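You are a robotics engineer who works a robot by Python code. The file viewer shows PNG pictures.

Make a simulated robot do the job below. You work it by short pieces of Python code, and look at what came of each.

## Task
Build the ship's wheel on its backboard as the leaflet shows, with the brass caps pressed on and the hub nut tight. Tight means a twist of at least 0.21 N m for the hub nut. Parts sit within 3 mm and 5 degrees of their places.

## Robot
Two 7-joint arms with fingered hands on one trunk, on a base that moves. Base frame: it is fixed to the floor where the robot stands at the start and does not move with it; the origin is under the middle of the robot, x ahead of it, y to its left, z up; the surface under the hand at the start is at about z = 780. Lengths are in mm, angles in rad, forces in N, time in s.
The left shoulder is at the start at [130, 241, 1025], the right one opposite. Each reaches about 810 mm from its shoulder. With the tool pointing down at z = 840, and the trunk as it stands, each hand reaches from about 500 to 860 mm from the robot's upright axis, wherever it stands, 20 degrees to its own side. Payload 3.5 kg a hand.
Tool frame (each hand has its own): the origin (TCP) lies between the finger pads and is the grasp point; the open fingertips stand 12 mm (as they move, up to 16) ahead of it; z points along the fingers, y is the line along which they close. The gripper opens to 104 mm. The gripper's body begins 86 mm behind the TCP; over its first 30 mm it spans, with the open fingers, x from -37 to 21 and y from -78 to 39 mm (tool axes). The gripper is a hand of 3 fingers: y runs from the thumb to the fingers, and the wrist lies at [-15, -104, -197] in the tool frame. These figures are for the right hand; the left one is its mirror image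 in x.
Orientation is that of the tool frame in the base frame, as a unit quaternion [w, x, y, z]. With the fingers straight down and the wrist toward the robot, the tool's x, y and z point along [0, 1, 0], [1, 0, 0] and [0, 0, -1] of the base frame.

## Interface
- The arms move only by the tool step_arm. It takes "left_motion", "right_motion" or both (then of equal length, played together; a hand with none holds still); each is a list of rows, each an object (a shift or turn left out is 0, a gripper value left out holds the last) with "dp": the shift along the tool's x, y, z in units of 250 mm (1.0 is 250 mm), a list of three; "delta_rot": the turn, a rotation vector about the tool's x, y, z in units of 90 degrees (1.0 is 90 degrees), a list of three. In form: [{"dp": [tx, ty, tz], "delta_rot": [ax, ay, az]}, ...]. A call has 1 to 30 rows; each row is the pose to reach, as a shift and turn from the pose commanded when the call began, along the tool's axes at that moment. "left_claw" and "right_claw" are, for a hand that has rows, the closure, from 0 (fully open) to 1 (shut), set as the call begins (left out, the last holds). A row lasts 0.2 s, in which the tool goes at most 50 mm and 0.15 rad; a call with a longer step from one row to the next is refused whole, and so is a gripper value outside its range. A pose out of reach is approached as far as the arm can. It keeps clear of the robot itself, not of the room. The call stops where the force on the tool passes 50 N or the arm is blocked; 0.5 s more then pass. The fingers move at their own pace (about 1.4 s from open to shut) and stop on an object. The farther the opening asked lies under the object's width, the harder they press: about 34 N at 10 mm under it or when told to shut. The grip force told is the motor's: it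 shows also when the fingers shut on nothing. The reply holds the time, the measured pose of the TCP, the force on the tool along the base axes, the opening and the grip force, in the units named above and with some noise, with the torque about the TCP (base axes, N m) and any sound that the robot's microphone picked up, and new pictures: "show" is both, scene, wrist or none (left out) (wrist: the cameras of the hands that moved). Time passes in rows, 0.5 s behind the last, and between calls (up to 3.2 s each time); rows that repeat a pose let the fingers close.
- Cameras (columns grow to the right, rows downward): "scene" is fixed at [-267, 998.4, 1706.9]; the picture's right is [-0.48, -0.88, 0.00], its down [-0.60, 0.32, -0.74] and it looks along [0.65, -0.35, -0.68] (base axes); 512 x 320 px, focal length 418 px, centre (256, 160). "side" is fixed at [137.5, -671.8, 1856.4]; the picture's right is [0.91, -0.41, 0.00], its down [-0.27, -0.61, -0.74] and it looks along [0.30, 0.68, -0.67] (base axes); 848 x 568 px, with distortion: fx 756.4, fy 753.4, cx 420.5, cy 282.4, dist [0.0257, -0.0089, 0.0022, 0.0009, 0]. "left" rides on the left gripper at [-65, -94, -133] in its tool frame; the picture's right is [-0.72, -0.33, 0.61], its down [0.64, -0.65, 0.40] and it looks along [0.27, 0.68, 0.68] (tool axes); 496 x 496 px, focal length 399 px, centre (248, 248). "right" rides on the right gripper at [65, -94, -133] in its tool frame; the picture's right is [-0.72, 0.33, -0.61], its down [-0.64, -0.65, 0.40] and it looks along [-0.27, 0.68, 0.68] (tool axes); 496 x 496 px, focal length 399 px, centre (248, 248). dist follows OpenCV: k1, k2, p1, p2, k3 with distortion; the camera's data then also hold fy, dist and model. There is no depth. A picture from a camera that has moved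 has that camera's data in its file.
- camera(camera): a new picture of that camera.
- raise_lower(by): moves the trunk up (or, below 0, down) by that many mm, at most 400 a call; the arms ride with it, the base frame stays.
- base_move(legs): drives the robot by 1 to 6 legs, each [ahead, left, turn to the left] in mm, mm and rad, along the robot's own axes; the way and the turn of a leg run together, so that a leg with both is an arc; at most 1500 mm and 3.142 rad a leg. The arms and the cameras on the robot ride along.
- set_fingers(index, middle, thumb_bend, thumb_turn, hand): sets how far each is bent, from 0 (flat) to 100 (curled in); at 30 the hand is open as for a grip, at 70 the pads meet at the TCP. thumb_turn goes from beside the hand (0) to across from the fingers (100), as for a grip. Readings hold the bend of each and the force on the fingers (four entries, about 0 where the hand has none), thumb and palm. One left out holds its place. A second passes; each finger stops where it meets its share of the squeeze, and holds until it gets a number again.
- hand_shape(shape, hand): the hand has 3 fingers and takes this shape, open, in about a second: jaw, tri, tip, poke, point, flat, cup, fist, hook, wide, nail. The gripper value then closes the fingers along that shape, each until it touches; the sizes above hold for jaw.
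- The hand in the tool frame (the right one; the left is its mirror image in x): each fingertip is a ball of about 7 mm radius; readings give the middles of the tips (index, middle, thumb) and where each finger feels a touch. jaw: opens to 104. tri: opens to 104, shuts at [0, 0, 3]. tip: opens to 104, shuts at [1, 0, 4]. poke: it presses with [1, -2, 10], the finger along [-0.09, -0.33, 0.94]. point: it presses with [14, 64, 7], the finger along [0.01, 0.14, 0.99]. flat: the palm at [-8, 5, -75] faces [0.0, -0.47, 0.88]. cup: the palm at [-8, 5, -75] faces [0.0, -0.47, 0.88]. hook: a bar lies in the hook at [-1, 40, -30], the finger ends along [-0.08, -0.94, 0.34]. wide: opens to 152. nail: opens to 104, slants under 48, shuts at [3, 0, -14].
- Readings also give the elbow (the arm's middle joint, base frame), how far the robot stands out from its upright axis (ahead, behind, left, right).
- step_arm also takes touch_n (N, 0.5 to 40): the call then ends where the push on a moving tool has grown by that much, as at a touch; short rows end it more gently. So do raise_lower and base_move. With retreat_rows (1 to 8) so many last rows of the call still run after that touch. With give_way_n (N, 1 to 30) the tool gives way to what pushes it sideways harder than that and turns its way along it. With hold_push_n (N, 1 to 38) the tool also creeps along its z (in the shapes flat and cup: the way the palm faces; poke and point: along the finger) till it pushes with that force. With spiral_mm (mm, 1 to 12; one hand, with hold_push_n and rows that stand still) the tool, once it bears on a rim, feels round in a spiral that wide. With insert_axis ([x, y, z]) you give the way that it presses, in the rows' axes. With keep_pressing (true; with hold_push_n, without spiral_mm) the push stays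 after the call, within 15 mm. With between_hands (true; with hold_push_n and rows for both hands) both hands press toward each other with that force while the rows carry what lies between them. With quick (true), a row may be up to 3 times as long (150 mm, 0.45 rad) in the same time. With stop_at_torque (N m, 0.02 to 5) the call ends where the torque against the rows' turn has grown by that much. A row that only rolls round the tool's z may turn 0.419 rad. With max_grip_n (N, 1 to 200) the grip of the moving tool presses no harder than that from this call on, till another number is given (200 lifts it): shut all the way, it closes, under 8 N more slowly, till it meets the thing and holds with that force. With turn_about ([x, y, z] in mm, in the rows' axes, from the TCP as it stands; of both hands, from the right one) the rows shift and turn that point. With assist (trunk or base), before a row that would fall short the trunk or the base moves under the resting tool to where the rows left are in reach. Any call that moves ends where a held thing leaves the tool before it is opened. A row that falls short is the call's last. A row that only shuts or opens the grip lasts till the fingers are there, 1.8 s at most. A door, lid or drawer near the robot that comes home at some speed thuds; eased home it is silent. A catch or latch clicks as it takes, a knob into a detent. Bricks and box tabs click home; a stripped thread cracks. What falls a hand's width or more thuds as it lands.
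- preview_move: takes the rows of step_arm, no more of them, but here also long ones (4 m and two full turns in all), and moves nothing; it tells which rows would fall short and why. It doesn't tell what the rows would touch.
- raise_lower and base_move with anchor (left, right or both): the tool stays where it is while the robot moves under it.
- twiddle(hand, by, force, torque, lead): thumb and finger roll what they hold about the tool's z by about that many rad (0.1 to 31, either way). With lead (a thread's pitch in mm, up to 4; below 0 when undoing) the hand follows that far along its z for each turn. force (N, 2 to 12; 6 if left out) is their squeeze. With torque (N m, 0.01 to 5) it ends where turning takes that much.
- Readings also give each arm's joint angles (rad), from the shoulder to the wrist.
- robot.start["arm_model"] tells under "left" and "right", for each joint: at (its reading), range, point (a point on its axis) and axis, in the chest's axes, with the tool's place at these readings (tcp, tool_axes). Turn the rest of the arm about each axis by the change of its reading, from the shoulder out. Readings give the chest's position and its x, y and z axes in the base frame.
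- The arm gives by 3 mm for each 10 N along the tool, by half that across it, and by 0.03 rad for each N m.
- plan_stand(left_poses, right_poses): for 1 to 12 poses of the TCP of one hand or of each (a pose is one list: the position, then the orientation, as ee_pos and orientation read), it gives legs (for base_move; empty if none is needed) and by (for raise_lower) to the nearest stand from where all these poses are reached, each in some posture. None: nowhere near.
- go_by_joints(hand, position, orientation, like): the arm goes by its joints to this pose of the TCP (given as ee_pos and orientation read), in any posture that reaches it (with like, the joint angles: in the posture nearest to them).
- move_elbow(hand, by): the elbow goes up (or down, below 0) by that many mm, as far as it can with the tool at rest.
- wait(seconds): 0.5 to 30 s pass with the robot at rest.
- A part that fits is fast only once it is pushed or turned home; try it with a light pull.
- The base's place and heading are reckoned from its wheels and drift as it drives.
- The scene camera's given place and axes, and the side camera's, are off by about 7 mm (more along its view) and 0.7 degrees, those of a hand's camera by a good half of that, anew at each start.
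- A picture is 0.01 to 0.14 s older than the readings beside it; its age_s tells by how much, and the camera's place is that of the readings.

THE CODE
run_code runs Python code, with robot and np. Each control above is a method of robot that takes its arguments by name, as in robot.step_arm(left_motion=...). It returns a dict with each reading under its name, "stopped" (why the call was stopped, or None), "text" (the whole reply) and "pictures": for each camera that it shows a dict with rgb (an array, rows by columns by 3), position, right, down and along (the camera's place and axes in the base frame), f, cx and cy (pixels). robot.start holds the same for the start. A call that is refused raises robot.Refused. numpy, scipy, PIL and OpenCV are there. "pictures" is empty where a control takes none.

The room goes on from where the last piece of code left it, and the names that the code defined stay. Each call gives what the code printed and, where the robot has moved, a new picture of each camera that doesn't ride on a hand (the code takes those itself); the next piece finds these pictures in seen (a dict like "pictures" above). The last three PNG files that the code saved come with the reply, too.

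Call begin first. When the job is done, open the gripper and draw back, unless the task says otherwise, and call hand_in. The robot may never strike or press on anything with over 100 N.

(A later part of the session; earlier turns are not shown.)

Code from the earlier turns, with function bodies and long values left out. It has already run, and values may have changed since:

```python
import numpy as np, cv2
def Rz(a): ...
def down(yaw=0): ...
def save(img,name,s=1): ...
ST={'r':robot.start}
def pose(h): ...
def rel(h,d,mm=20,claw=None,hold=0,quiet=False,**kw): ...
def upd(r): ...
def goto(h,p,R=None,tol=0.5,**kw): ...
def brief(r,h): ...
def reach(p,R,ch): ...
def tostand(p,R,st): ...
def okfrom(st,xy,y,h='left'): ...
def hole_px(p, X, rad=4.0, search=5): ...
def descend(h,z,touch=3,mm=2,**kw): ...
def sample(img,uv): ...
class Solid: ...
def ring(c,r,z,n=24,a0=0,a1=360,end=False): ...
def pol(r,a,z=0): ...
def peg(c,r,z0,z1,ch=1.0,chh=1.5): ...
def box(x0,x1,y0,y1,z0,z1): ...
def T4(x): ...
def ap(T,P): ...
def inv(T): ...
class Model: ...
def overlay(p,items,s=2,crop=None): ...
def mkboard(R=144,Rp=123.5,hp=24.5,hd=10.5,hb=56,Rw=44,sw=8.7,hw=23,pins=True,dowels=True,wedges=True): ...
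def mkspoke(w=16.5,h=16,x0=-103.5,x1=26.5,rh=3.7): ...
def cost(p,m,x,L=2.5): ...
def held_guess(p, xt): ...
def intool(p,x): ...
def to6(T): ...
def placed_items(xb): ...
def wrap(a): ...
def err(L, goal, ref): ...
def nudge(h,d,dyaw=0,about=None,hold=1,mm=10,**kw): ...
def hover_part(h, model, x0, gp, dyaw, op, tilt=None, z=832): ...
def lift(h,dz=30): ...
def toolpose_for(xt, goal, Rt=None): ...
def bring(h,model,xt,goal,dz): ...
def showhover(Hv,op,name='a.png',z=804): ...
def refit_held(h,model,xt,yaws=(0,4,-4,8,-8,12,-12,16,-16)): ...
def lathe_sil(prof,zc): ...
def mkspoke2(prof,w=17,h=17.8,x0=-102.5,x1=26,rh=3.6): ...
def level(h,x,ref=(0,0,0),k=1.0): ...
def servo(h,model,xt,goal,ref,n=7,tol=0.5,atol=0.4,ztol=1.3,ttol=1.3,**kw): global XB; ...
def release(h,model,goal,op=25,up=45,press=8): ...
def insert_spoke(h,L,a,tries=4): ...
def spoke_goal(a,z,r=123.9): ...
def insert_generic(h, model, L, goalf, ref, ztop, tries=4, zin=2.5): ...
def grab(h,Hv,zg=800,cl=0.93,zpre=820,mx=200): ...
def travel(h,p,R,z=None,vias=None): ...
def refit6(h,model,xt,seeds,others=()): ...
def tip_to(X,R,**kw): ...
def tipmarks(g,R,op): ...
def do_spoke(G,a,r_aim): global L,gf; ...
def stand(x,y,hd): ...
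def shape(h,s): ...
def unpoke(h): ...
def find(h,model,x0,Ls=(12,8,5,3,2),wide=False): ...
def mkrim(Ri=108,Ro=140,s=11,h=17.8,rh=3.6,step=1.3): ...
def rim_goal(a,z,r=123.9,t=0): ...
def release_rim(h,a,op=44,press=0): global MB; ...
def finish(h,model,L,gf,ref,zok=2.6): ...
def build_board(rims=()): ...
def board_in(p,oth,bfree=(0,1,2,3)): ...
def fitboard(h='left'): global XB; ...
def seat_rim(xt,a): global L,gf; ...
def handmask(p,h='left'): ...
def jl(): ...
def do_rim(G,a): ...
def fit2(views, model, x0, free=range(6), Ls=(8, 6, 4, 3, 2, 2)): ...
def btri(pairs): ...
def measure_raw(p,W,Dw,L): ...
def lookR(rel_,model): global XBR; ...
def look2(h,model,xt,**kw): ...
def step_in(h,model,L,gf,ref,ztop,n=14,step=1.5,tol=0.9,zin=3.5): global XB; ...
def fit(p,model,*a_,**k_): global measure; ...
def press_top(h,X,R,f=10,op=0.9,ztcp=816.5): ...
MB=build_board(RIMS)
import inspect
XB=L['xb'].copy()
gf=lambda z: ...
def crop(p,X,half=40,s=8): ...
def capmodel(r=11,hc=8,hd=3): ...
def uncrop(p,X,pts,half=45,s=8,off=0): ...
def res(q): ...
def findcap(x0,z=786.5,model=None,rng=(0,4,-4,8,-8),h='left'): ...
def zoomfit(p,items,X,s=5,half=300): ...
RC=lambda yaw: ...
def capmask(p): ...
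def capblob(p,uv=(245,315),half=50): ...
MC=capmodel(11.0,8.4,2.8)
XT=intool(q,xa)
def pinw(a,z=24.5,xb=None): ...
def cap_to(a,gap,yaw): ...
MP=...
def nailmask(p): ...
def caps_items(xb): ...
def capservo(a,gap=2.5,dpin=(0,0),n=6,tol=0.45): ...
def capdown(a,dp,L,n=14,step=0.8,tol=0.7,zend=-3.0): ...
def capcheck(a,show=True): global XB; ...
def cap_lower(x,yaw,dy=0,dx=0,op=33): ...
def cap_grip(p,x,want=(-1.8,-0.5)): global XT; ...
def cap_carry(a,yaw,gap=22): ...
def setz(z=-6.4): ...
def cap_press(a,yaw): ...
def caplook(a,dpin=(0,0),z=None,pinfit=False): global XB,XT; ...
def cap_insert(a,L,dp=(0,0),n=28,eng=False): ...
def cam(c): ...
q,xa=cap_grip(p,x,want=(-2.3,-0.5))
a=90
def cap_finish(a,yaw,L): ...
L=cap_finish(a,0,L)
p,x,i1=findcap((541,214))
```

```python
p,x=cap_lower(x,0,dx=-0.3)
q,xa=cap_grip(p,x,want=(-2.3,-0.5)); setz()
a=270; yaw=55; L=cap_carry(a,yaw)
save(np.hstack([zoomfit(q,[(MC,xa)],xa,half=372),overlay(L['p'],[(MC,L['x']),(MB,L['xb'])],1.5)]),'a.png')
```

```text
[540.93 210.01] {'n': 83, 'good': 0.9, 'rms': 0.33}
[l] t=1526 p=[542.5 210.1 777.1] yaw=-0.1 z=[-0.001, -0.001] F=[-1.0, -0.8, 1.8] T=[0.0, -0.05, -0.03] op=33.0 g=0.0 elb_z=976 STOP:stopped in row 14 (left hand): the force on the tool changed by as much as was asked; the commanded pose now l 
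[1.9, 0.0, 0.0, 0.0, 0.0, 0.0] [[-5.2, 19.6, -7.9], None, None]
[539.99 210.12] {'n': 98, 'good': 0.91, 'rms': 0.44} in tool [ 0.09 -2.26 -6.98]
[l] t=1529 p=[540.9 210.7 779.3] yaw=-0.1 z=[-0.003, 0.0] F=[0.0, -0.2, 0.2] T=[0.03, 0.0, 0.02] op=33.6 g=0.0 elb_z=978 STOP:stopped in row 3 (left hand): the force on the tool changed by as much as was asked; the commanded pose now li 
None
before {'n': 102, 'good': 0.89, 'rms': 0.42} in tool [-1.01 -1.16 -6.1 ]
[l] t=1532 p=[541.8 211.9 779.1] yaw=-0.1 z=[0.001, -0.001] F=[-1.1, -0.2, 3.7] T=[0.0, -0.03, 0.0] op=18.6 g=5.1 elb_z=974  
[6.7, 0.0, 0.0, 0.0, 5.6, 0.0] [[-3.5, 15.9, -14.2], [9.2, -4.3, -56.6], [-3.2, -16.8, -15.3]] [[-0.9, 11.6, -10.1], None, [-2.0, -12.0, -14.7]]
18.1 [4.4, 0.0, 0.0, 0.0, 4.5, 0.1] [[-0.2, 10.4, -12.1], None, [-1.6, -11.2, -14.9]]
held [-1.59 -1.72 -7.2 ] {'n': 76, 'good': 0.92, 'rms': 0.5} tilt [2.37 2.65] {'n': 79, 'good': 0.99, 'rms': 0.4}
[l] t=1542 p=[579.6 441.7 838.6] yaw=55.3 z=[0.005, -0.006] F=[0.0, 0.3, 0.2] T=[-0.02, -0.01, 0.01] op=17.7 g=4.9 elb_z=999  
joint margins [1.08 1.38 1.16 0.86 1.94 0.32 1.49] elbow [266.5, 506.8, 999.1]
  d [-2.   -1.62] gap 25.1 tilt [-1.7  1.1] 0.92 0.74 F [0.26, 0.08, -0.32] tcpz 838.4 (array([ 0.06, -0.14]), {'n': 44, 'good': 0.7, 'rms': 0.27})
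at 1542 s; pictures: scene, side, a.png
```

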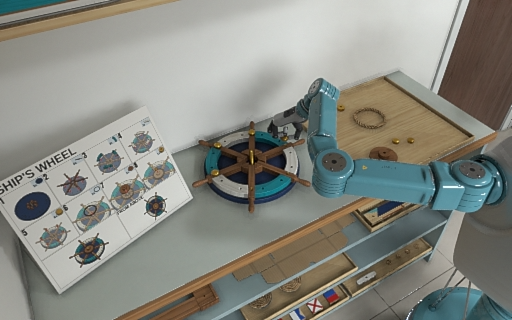

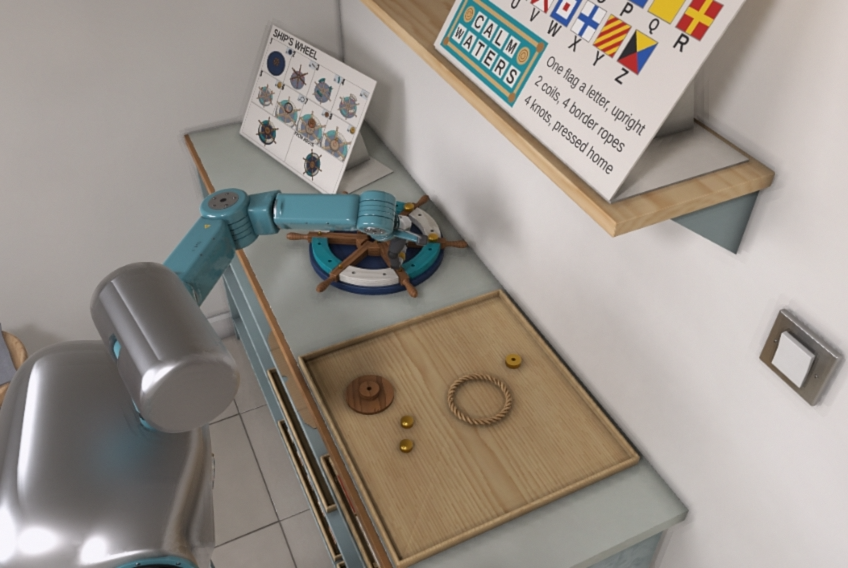

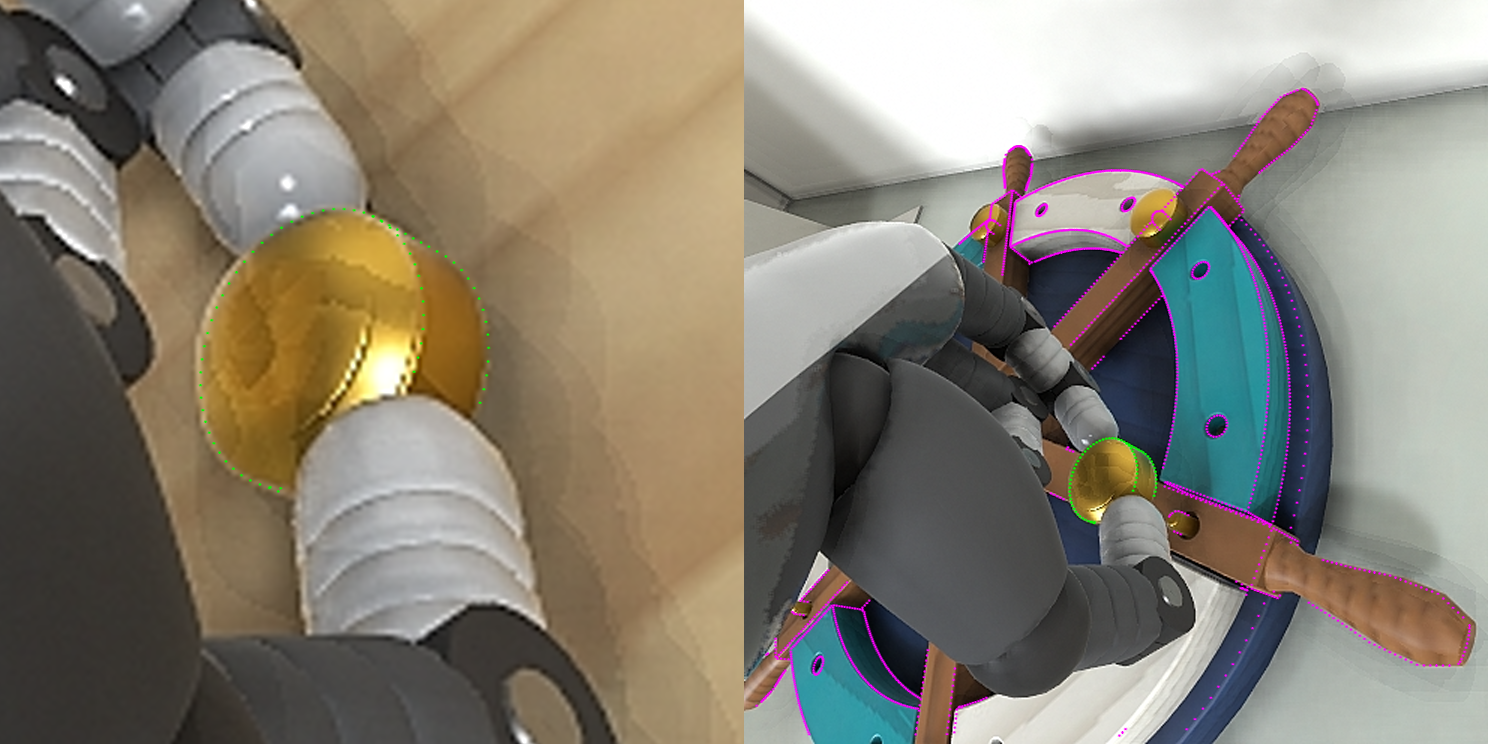

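```python
def cap_finish(a,yaw,L):
    dp=(L['dpin'] if L['ip']['good']>0.65 and np.hypot(*L['dpin'])<1.5 else np.zeros(2))-0.3*(Rz(yaw-XB[3])@[0.82,0.57,0])[:2]
    L=caplook(a,dp); L=cap_insert(a,L,dp); print(L['ok']); L['dp']=dp
    if L['ok']: save(cap_press(a,yaw),'a.png')
    else: save(zoomfit(L['p'],[(MC,L['x']),(MB,L['xb'])],L['x'],s=5,half=400),'a.png')
    return L
L=cap_finish(a,yaw,L)
```

```text
d [-1.88 -2.07] gap 25.0 tilt [-1.9  1.1] 0.95 0.73 F [0.29, 0.07, -0.37] tcpz 838.4 
  d [ 0.77 -0.85] gap 7.3 tilt [1.2 0.3] 0.97 0.7 F [0.19, 0.03, -0.64] tcpz 822.2 
  d [ 0.46 -0.68] gap 6.5 tilt [ 2.3 -1.4] 0.91 0.7 F [0.0, 0.29, -0.51] tcpz 821.4 
  d [ 1.18 -1.06] gap 5.6 tilt [ 2.  -1.3] 0.88 0.69 F [-0.12, 0.26, -0.55] tcpz 819.3 
  d [ 0.32 -0.73] gap 5.1 tilt [ 2.7 -1.6] 0.9 0.69 F [-0.22, -0.11, -0.17] tcpz 820.0 
  d [ 0.86 -1.74] gap 3.6 tilt [ 0.9 -0.9] 0.94 0.72 F [-0.03, -0.17, -0.69] tcpz 817.4 
  d [ 0.55 -0.4 ] gap 3.4 tilt [ 0.8 -0.9] 0.96 0.71 F [0.38, 0.0, -0.34] tcpz 817.1 
  d [ 0.43 -0.45] gap 2.4 tilt [ 1.6 -1.2] 0.93 0.71 F [-0.17, -0.23, 0.03] tcpz 816.8 
  d [ 0.48 -0.41] gap 1.5 tilt [-0.9 -2. ] 0.77 0.72 F [0.0, -0.55, 0.55] tcpz 815.5 
  d [-0.17  0.21] gap 1.1 tilt [ 1.1 -1.2] 0.83 0.69 F [-0.45, -0.53, 0.7] tcpz 816.1 
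  d [-0.06  0.21] gap -0.9 tilt [ 2.  -0.7] 0.92 0.69 F [0.1, -0.39, -0.55] tcpz 812.3 
  d [-0.38  0.64] gap -2.0 tilt [ 1.6 -0.3] 0.89 0.69 F [-0.52, 0.21, -0.32] tcpz 811.2 
  d [-0.41  0.61] gap -2.0 tilt [ 1.3 -0.1] 0.9 0.71 F [-0.56, 0.45, -0.1] tcpz 811.2 
  d [-0.39  0.85] gap -3.4 tilt [ 1.4 -1.5] 0.9 0.69 F [-1.23, 0.28, -0.15] tcpz 811.6 
  d [-0.41  1.2 ] gap -4.3 tilt [ 1.4 -0.7] 0.87 0.7 F [-0.34, 0.2, 0.47] tcpz 809.5 
  d [-0.44  1.14] gap -4.5 tilt [ 1.7 -0.4] 0.91 0.72 F [0.38, 0.0, 1.55] tcpz 809.3 
blocked
False
at 1559 s; pictures: scene, side, a.png
```

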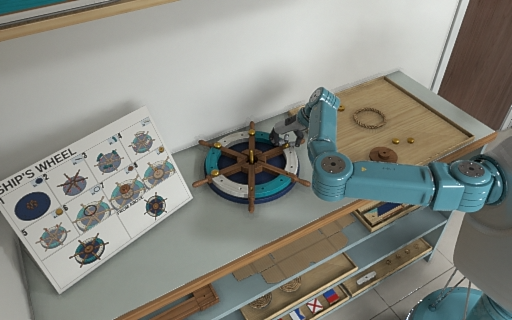

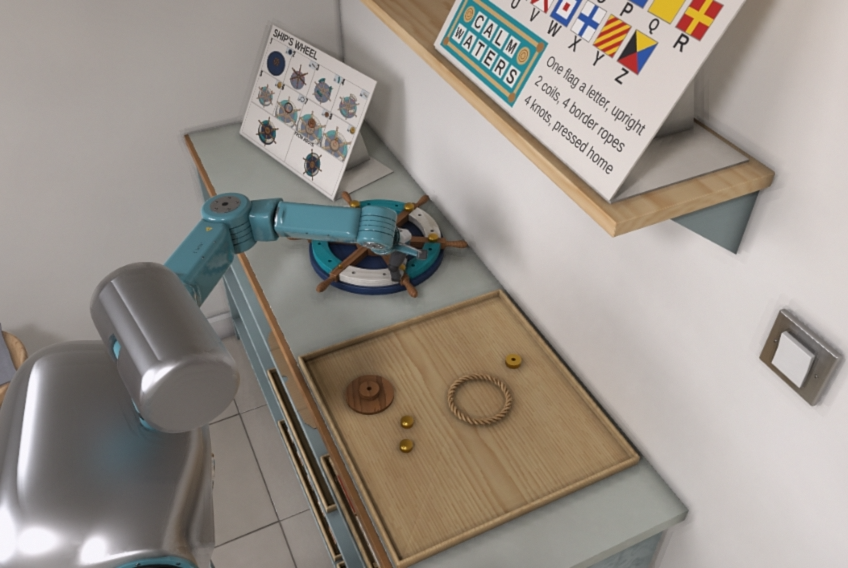

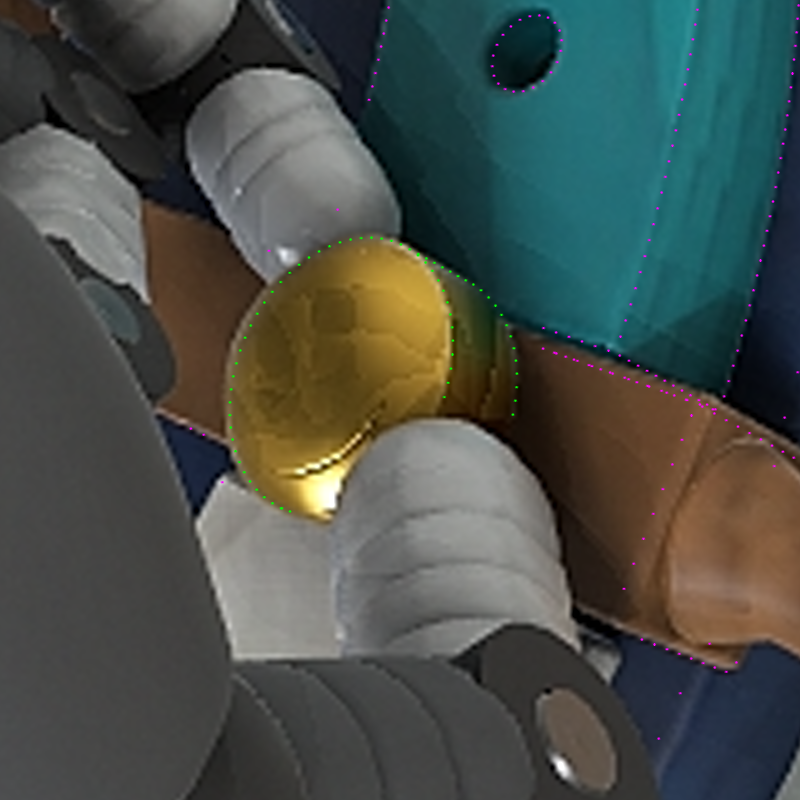

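```python
src=inspect.getsource(cap_insert).replace("(F[2]>1.8 and L['gap']<-3)","(F[2]>1.3 and L['gap']<-3.4)"); exec(src)
save(cap_press(a,yaw),'a.png')
rel('left',(0,0,30),mm=10,quiet=True)
travel('left',(441,108,825),down(0),z=890); brief(ST['r'],'left'); jl()
p,x,i1=findcap((441,86)); print(x,i1)
save(overlay(p,[(MC,x)],1.5),'b.png')
```

```text
cap 270 base above spoke 1.5 side off [0.5 0. ] tilt [1.3 3. ] {'n': 76, 'good': 0.99, 'rms': 0.4} board [573.67 561.74 796.17   1.95] 0.69
touch 822.4 expected 820.2
[l] t=1571 p=[575.2 440.6 821.1] yaw=54.8 z=[0.004, -0.001] F=[0.0, -0.1, 6.3] T=[-0.01, -0.04, -0.01] op=0.0 g=15.0 elb_z=994  
[l] t=1573 p=[575.2 440.4 820.7] yaw=54.7 z=[0.007, -0.004] F=[-1.3, 1.1, 12.4] T=[-0.03, -0.08, 0.01] op=0.0 g=15.1 elb_z=997  ['heard: snap']
[l] t=1575 p=[575.4 441.4 820.4] yaw=54.7 z=[0.01, -0.003] F=[-1.9, 1.5, 15.7] T=[-0.05, -0.04, -0.04] op=0.0 g=15.5 elb_z=997  
cap 270 base above spoke 1.5 side off [ 0.4 -0. ] tilt [-0.2  3.1] {'n': 94, 'good': 0.95, 'rms': 0.45} board [574.05 560.12 796.36   1.86] 0.69
SNAPPED True
[l] t=1587 p=[439.8 108.4 824.1] yaw=-0.2 z=[-0.008, -0.006] F=[-0.2, 0.3, 1.0] T=[0.0, 0.02, 0.02] op=32.8 g=0.0 elb_z=1003  
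joint margins [1.04 1.15 1.07 0.2  1.86 0.29 1.33] elbow [355.6, 403.9, 1003.4]
[443.2   88.38 786.5    0.     0.     0.  ] {'n': 110, 'good': 0.98, 'rms': 0.43}
at 1588 s; pictures: scene, side, a.png, b.png
```

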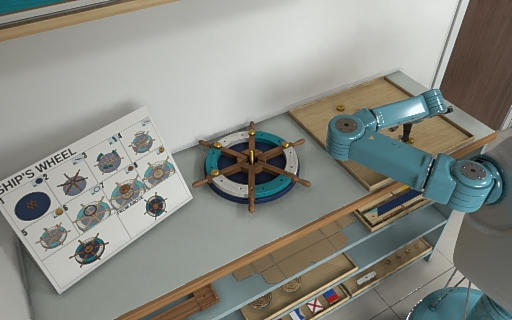

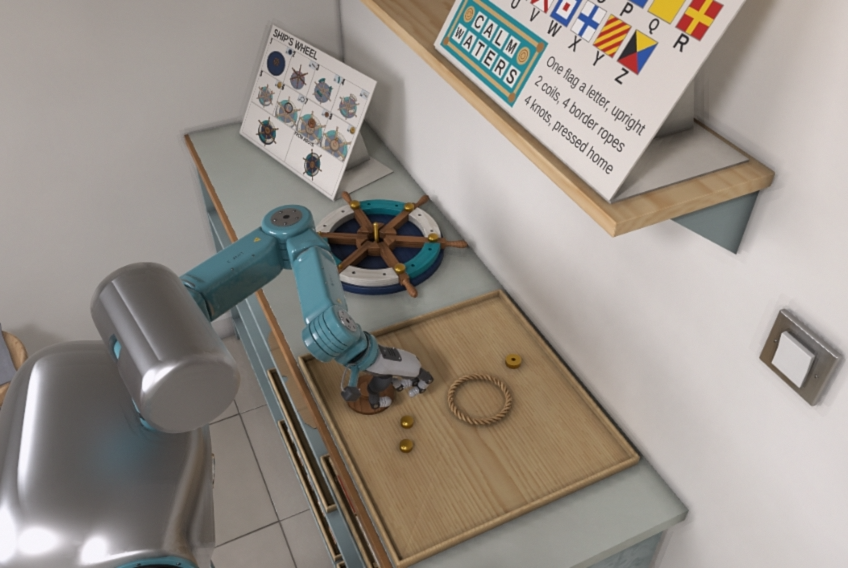

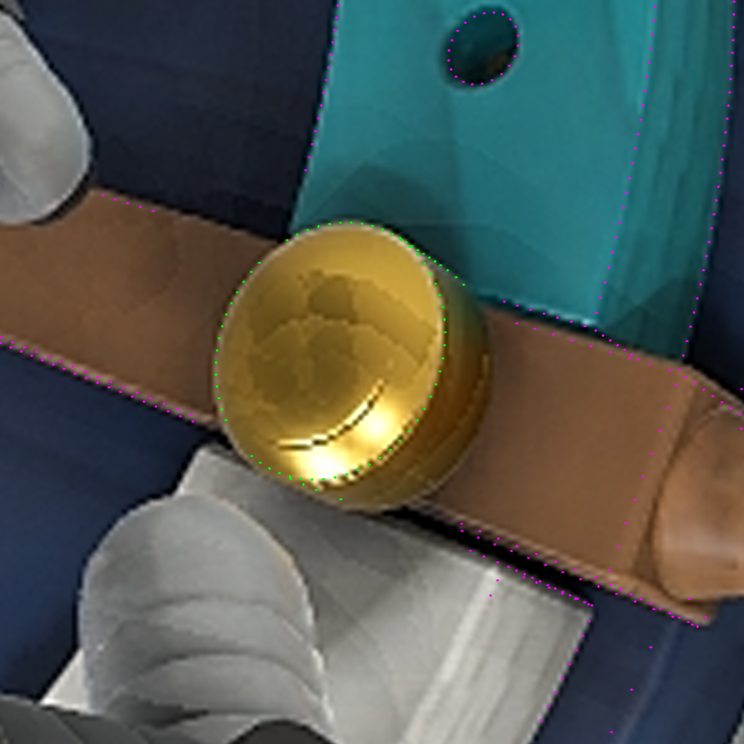

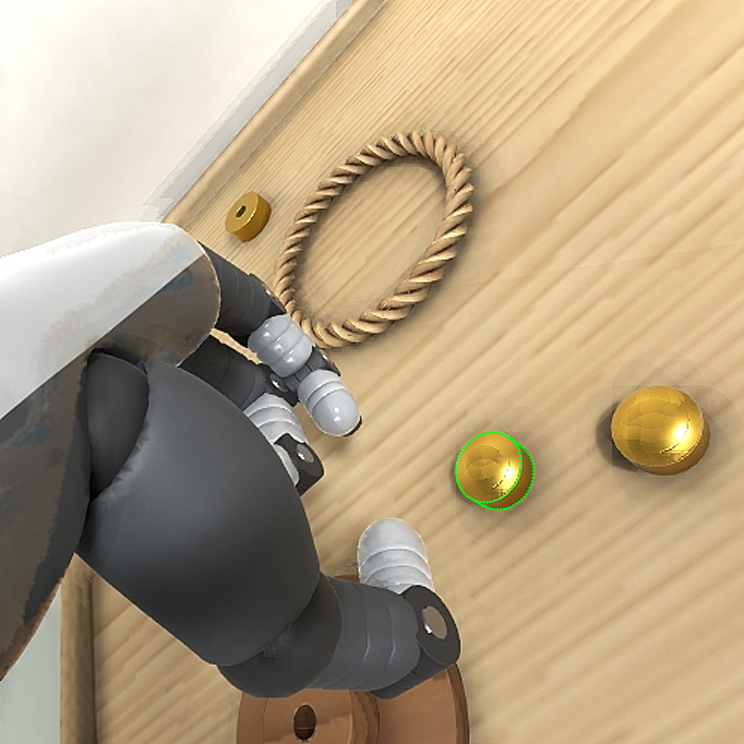

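```python
p,x=cap_lower(x,0,dx=-0.3)
q,xa=cap_grip(p,x,want=(-2.3,-0.5)); setz()
a=150; yaw=10; L=cap_carry(a,yaw)
save(np.hstack([zoomfit(q,[(MC,xa)],xa,half=372),overlay(L['p'],[(MC,L['x']),(MB,L['xb'])],1.5)]),'a.png')
```

```text
[444.29  86.12] {'n': 89, 'good': 0.94, 'rms': 0.38}
[l] t=1598 p=[443.4  87.7 779.6] yaw=-0.0 z=[0.004, 0.004] F=[-0.1, -0.1, 1.1] T=[0.02, -0.02, -0.01] op=32.7 g=0.0 elb_z=980 STOP:stopped in row 14 (left hand): the force on the tool changed by as much as was asked; the commanded pose now l 
[1.8, 0.0, 0.0, 0.1, 0.0, 0.1] [[-4.8, 19.7, -5.9], None, None]
[443.3   86.48] {'n': 105, 'good': 0.86, 'rms': 0.52} in tool [-1.36  0.02 -5.87]
[l] t=1600 p=[443.1  88.2 779.8] yaw=-0.0 z=[0.004, 0.004] F=[0.1, -1.6, 2.5] T=[-0.04, -0.04, 0.0] op=31.9 g=0.0 elb_z=979 STOP:stopped in row 3 (left hand): the force on the tool changed by as much as was asked; the commanded pose now li 
[[-4.7, 19.0, -5.7], None, None]
before {'n': 107, 'good': 0.87, 'rms': 0.51} in tool [-1.74  0.23 -5.77]
[l] t=1602 p=[443.6  88.6 779.1] yaw=-0.0 z=[0.004, 0.004] F=[-0.1, 1.7, 3.1] T=[-0.01, -0.03, 0.05] op=18.1 g=5.1 elb_z=982  
[8.1, 0.0, 0.0, 0.0, 5.8, 0.1] [[-3.1, 16.1, -13.6], [9.2, -2.9, -57.0], [-2.4, -17.7, -15.2]] [[-2.8, 11.8, -10.0], None, [-1.8, -11.9, -14.8]]
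17.7 [4.7, 0.0, 0.0, 0.0, 4.7, 0.1] [[-1.1, 10.7, -11.5], None, [-1.2, -11.6, -13.4]]
held [-2.03 -1.74 -7.2 ] {'n': 79, 'good': 0.96, 'rms': 0.39} tilt [1.12 0.29] {'n': 80, 'good': 0.96, 'rms': 0.36}
[l] t=1613 p=[465.6 620.  837.4] yaw=9.8 z=[0.0, -0.003] F=[0.1, 1.2, -0.7] T=[0.0, 0.0, -0.01] op=16.6 g=5.0 elb_z=1007  
joint margins [1.13 0.73 1.17 0.94 1.33 0.99 2.9 ] elbow [86.8, 565.7, 1007.0]
  d [1.07 3.86] gap 22.8 tilt [-3.1 -2.6] 0.88 0.68 F [-0.64, 0.06, -0.24] tcpz 836.6 (array([-0.92, -1.02]), {'n': 25, 'good': 0.72, 'rms': 0.39})
at 1614 s; pictures: scene, side, a.png
```

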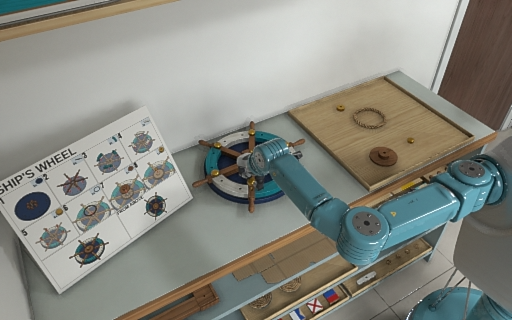

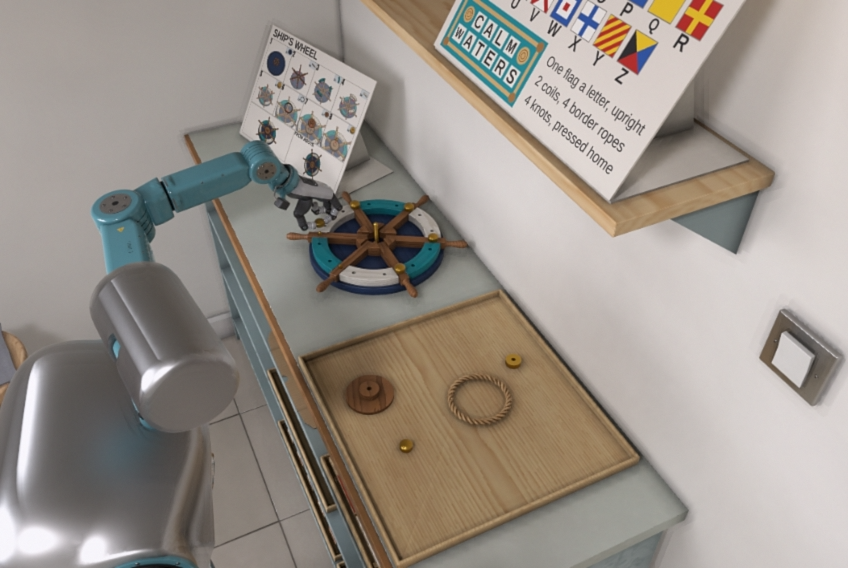

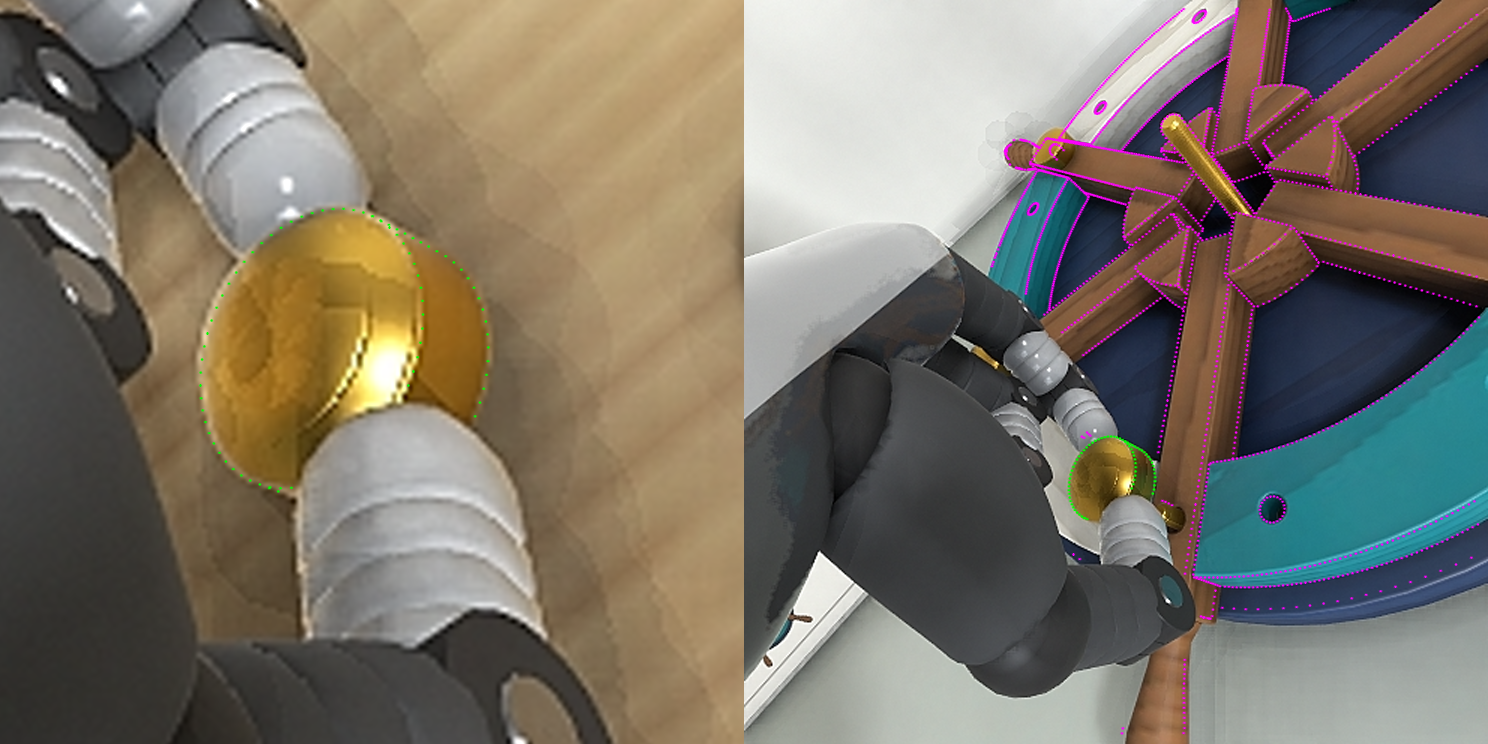

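```python
rel('left',np.r_[L['d'],5],mm=4,hold=1,quiet=True); L=caplook(a,pinfit=True)
save(zoomfit(L['p'],[(MC,L['x']),(MP,L['pin'])],L['x'][:3]-[0,0,18],s=6),'a.png')
```

```text
d [-2.74 -1.07] gap 28.0 tilt [-2.6 -2.3] 0.93 0.74 F [0.38, -0.05, -0.34] tcpz 842.2 (array([ 0.87, -0.8 ]), {'n': 44, 'good': 0.73, 'rms': 0.45})
at 1615 s; pictures: scene, side, a.png
```

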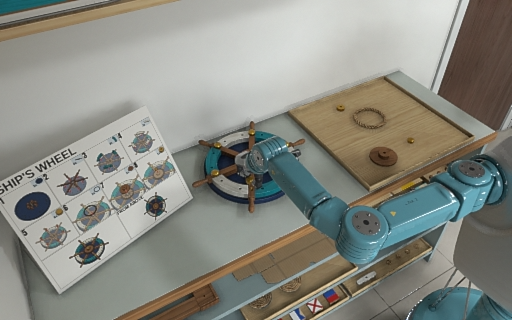

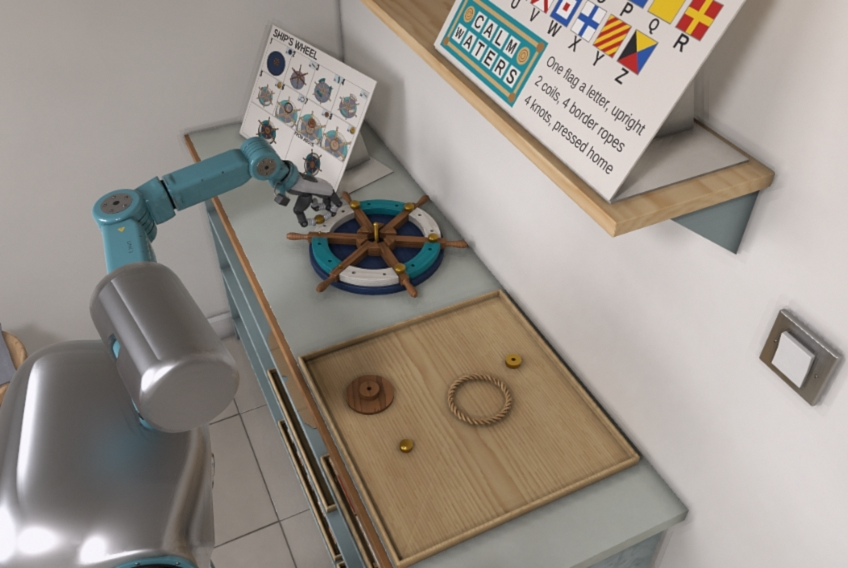

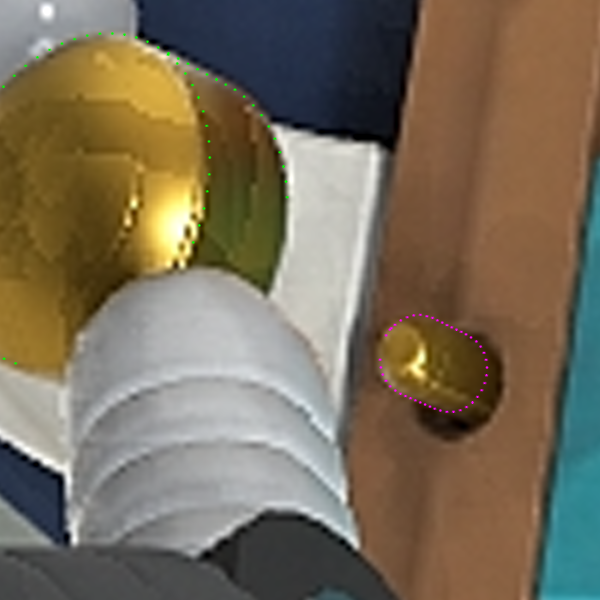

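```python
L['dpin']=np.array([0.5,-0.6]); L=cap_finish(a,yaw,L)
```

```text
d [-2.44 -1.93] gap 28.0 tilt [-2.8 -2.3] 0.93 0.74 F [-0.07, -0.08, -0.32] tcpz 842.1 
  d [-0.23 -0.78] gap 6.0 tilt [-3.2 -2.8] 0.81 0.7 F [0.22, 0.09, -0.45] tcpz 820.9 
  d [ 2.7  -0.03] gap 6.2 tilt [-3.4 -3.2] 0.79 0.67 F [-0.13, -0.31, -0.78] tcpz 821.0 
  d [-1.62 -0.29] gap 3.7 tilt [-2.9 -3. ] 0.79 0.7 F [0.04, 0.41, -0.32] tcpz 818.3 
  d [-1.06 -0.18] gap 2.8 tilt [-3.2 -3. ] 0.79 0.7 F [-0.28, 0.03, -0.48] tcpz 817.4 
  d [2.79 0.95] gap 3.8 tilt [-2.4 -2.9] 0.9 0.67 F [-0.25, -0.15, -0.48] tcpz 817.1 
  d [1.53 0.36] gap 3.0 tilt [-2.7 -3.5] 0.85 0.67 F [-0.27, -0.38, 0.07] tcpz 816.6 
  d [1.59 0.36] gap 2.3 tilt [-2.6 -4.2] 0.78 0.67 F [-0.53, -0.35, 0.89] tcpz 814.4 
  d [1.48 0.18] gap 2.2 tilt [-2.9 -5.3] 0.71 0.66 F [-2.93, -1.02, 2.05] tcpz 814.3 
  d [1.46 0.44] gap 2.2 tilt [-2.5 -4.2] 0.75 0.66 F [-2.57, -0.02, 2.17] tcpz 814.3 
  d [1.84 0.54] gap 1.5 tilt [-2.5 -4.2] 0.75 0.66 F [-0.72, 0.2, 1.74] tcpz 814.8 
  d [ 2.11 -0.2 ] gap 0.8 tilt [-1.9 -7. ] 0.56 0.66 F [-0.78, -0.63, 0.75] tcpz 815.0 
  d [2.8  0.93] gap -0.3 tilt [-4.1 -8.5] 0.6 0.67 F [-0.08, 0.18, -0.34] tcpz 813.4 
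  d [2.87 1.45] gap -1.5 tilt [-10.7   0. ] 0.53 0.66 F [-0.76, -1.03, 0.21] tcpz 812.3 
odd
False
at 1630 s; pictures: scene, side, a.png
```

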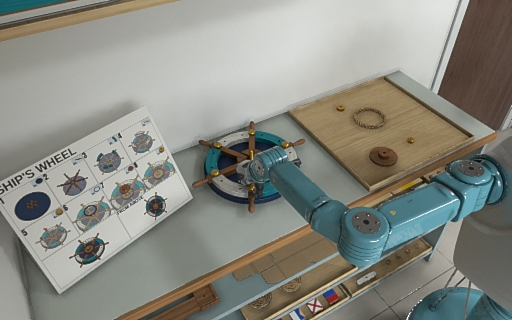

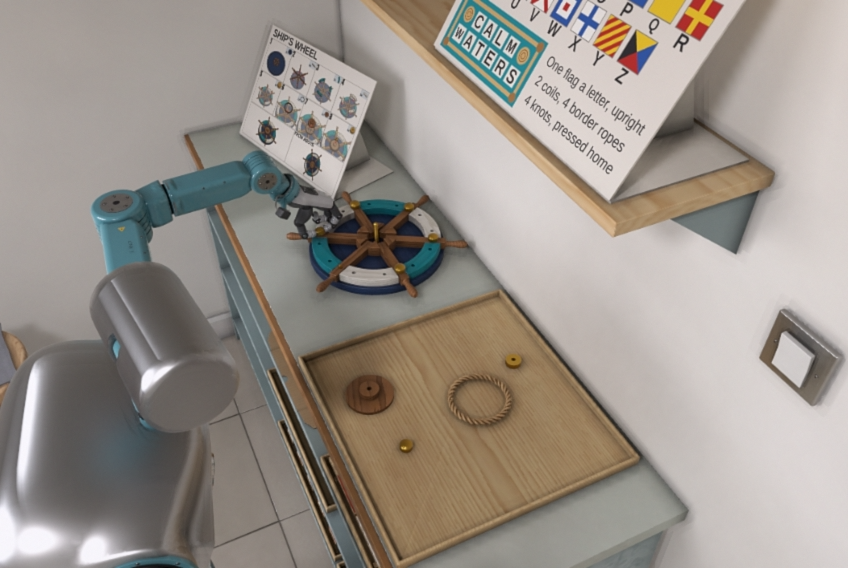

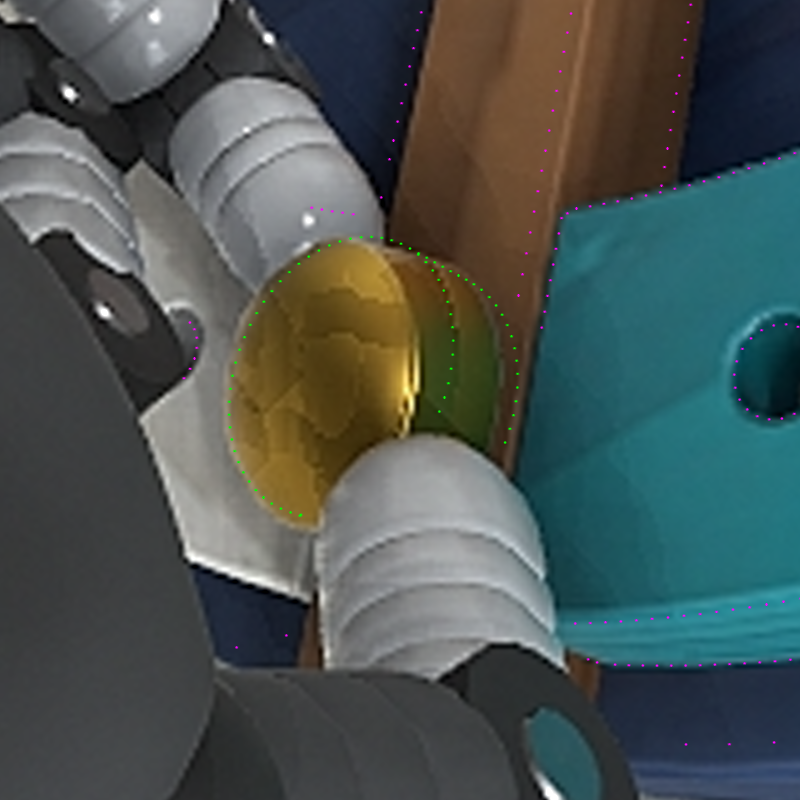

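```python
def caplook2(a,dp=(0,0)):
    global XB
    upd(robot.wait(seconds=0.5)); p=cam('left'); p['hand']='left'; p['mask']=nailmask(p)
    x0=held_guess(p,XT); x0[3:]=0; oth=[(MC,T4(x0))]+caps_items(XB); c=[]
    for dx,dy,dz in [(0,0,0),(-2,-1,1),(2,1,-1),(-3,-1.5,2),(3,1.5,-2)]:
        xb,i2=fit(p,MB,XB+[dx,dy,dz,0,0,0],free=(0,1,2,3),others=oth,Ls=(4,3,2,2)); c.append((xb,i2))
    xb,i2=max(c,key=lambda t:t[1]['good']); XB=xb.copy()
    c=[fit(p,MC,x0+[0,dy,0,0,t1,t2],free=(0,1,4,5),Ls=(4,3,2,2)) for dy,t1,t2 in [(0,0,0),(0,0,-8),(0,-8,0),(0,0,-15),(0,0,8)]]
    x,i1=max(c,key=lambda t:t[1]['good'])
    pw=ap(T4(xb),pol(123.9,a,0)+np.r_[dp,0]); L=dict(p=p,x=x,xb=xb,i1=i1,i2=i2,tilt=x[4:],d=pw[:2]-x[:2],gap=x[2]-xb[2]-24.5)
    print('  d',L['d'],'gap %.1f'%L['gap'],'axis',T4(x)[:2,2].round(3),i1['good'],i2['good'],xb[:4],'F',ST['r'].get('left_mean force'),'tcpz %.1f'%pose('left')[0][2])
    return L
L=caplook2(a); im1=zoomfit(L['p'],[(MC,L['x']),(MB,L['xb'])],L['x'],s=5,half=350)
rel('left',(-0.3,-1.2,0),mm=3,hold=1,quiet=True); L=caplook2(a)
save(np.hstack([im1,zoomfit(L['p'],[(MC,L['x']),(MB,L['xb'])],L['x'],s=5,half=350)]),'a.png')
```

```text
d [1.7  2.21] gap -1.4 axis [-0.09  0.2 ] 0.96 0.66 [575.06 564.15 795.32   1.76] F [-0.46, -1.03, -0.25] tcpz 812.3
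  d [1.91 2.59] gap -1.7 axis [-0.03  0.09] 0.97 0.66 [575.67 564.27 796.43   1.73] F [0.06, 0.76, -0.32] tcpz 811.3
at 1632 s; pictures: scene, side, a.png
```

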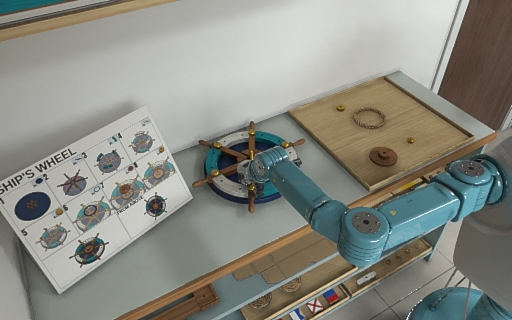

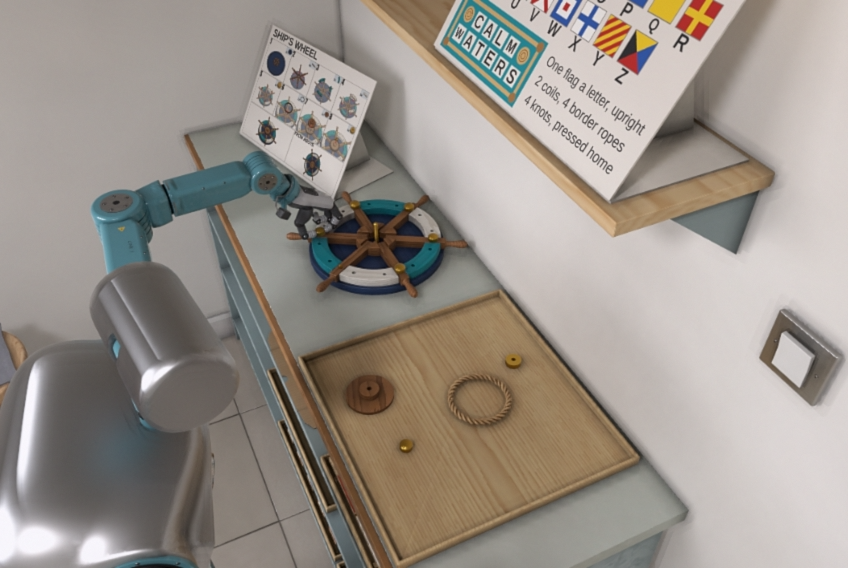

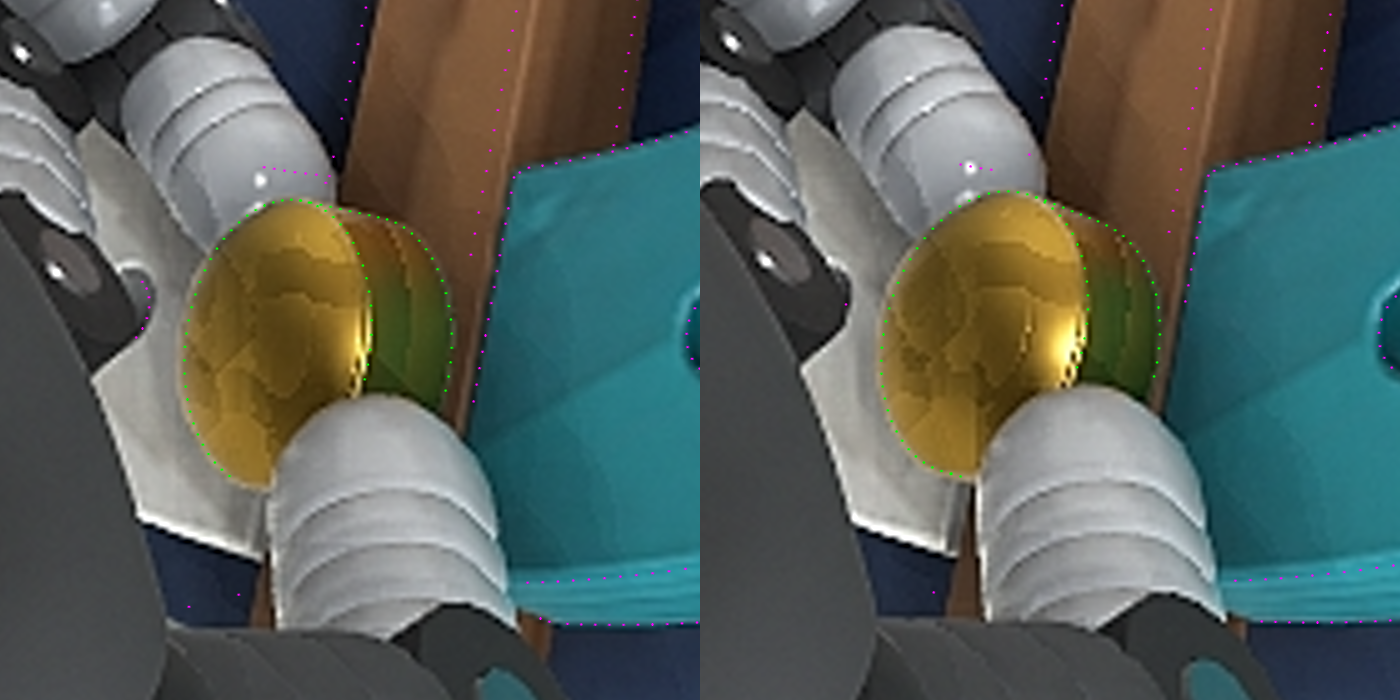

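```python
for k in range(8):
    F=np.array(ST['r']['left_mean force'])
    if F[2]>1.5: break
    ax=T4(L['x'])[:2,2]
    rel('left',np.r_[np.clip(F[:2]*0.25-ax*4,-0.6,0.6),-1.0],mm=3,hold=1,quiet=True); L=caplook2(a)
save(zoomfit(L['p'],[(MC,L['x']),(MB,L['xb'])],L['x'],s=5,half=350),'a.png')
```

```text
d [1.9  2.64] gap -2.9 axis [-0.04  0.08] 0.9 0.65 [574.85 563.64 794.85   1.8 ] F [-0.49, 0.36, -0.16] tcpz 810.3
  d [1.65 2.62] gap -3.1 axis [-0.04  0.05] 0.9 0.66 [574.82 563.58 794.82   1.78] F [-1.22, 0.16, -0.76] tcpz 810.1
  d [1.66 2.45] gap -3.9 axis [-0.04  0.04] 0.94 0.67 [574.04 564.06 795.17   1.77] F [-0.5, 0.39, -0.2] tcpz 810.4
  d [-1.02  1.73] gap -5.7 axis [-0.03  0.01] 0.96 0.67 [571.76 562.45 797.31   1.88] F [0.53, 1.62, 1.58] tcpz 809.8
at 1636 s; pictures: scene, side, a.png
```

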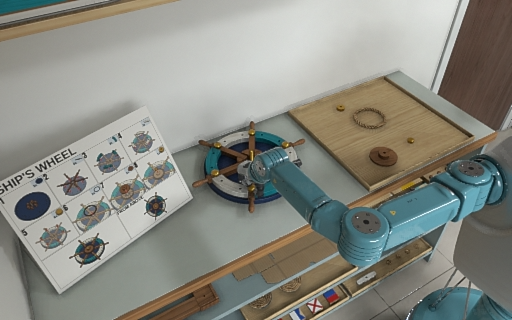

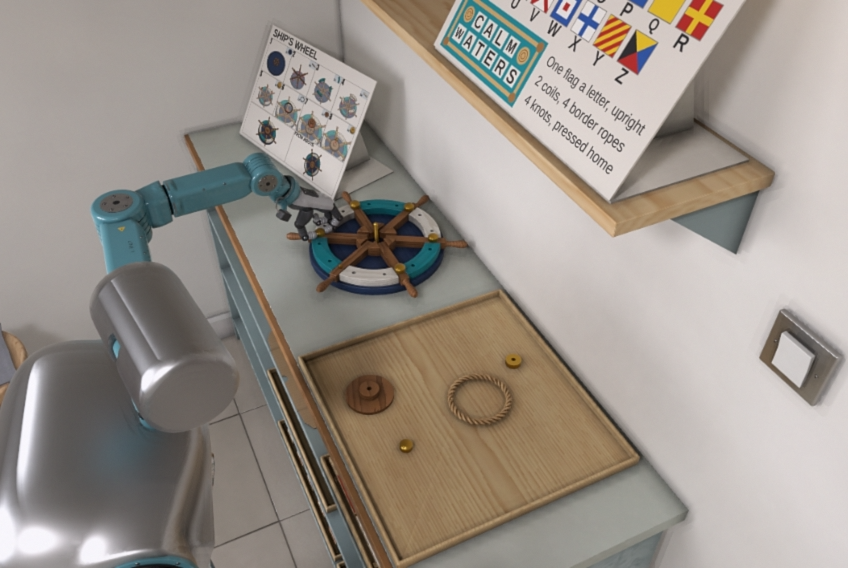

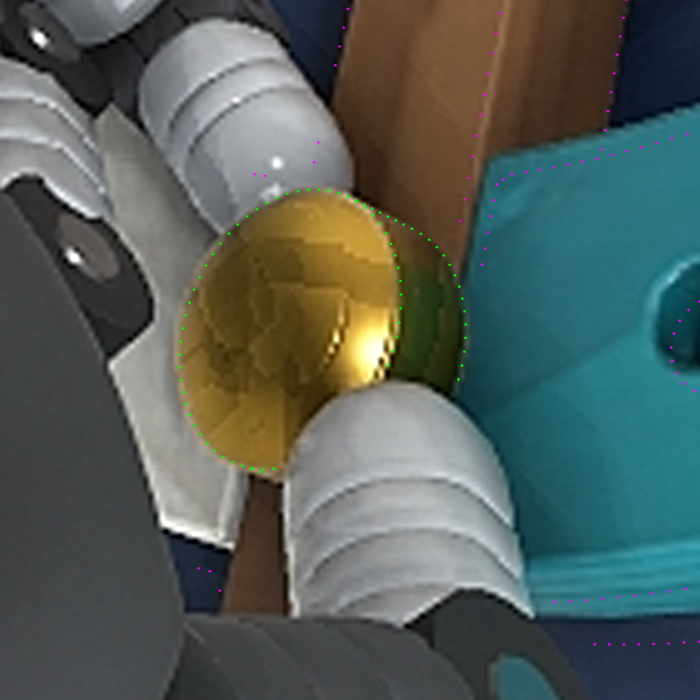

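```python
save(cap_press(a,yaw),'a.png')
```

```text
cap 150 base above spoke -0.4 side off [ 1.4 -1.4] tilt [-2.8  1. ] {'n': 66, 'good': 0.92, 'rms': 0.37} board [572.65 563.05 797.84   1.74] 0.65
touch 822.7 expected 821.8
[l] t=1649 p=[462.4 624.2 822.2] yaw=9.8 z=[0.01, 0.005] F=[-0.6, 0.6, 8.1] T=[-0.02, -0.02, 0.0] op=0.0 g=14.7 elb_z=1006  
[l] t=1650 p=[464.7 624.6 820.1] yaw=9.8 z=[0.012, 0.005] F=[-0.7, 1.6, 11.3] T=[-0.04, -0.05, -0.05] op=0.0 g=14.7 elb_z=1006  ['heard: snap']
[l] t=1652 p=[464.9 624.6 819.7] yaw=10.0 z=[0.017, 0.004] F=[-2.9, 1.7, 16.6] T=[-0.1, -0.03, -0.02] op=0.0 g=14.8 elb_z=1006  
cap 150 base above spoke 1.0 side off [ 1.2 -1.5] tilt [-2.6  0.5] {'n': 89, 'good': 0.88, 'rms': 0.39} board [572.04 563.2  797.03   1.86] 0.7
SNAPPED True
at 1657 s; pictures: scene, side, a.png
```

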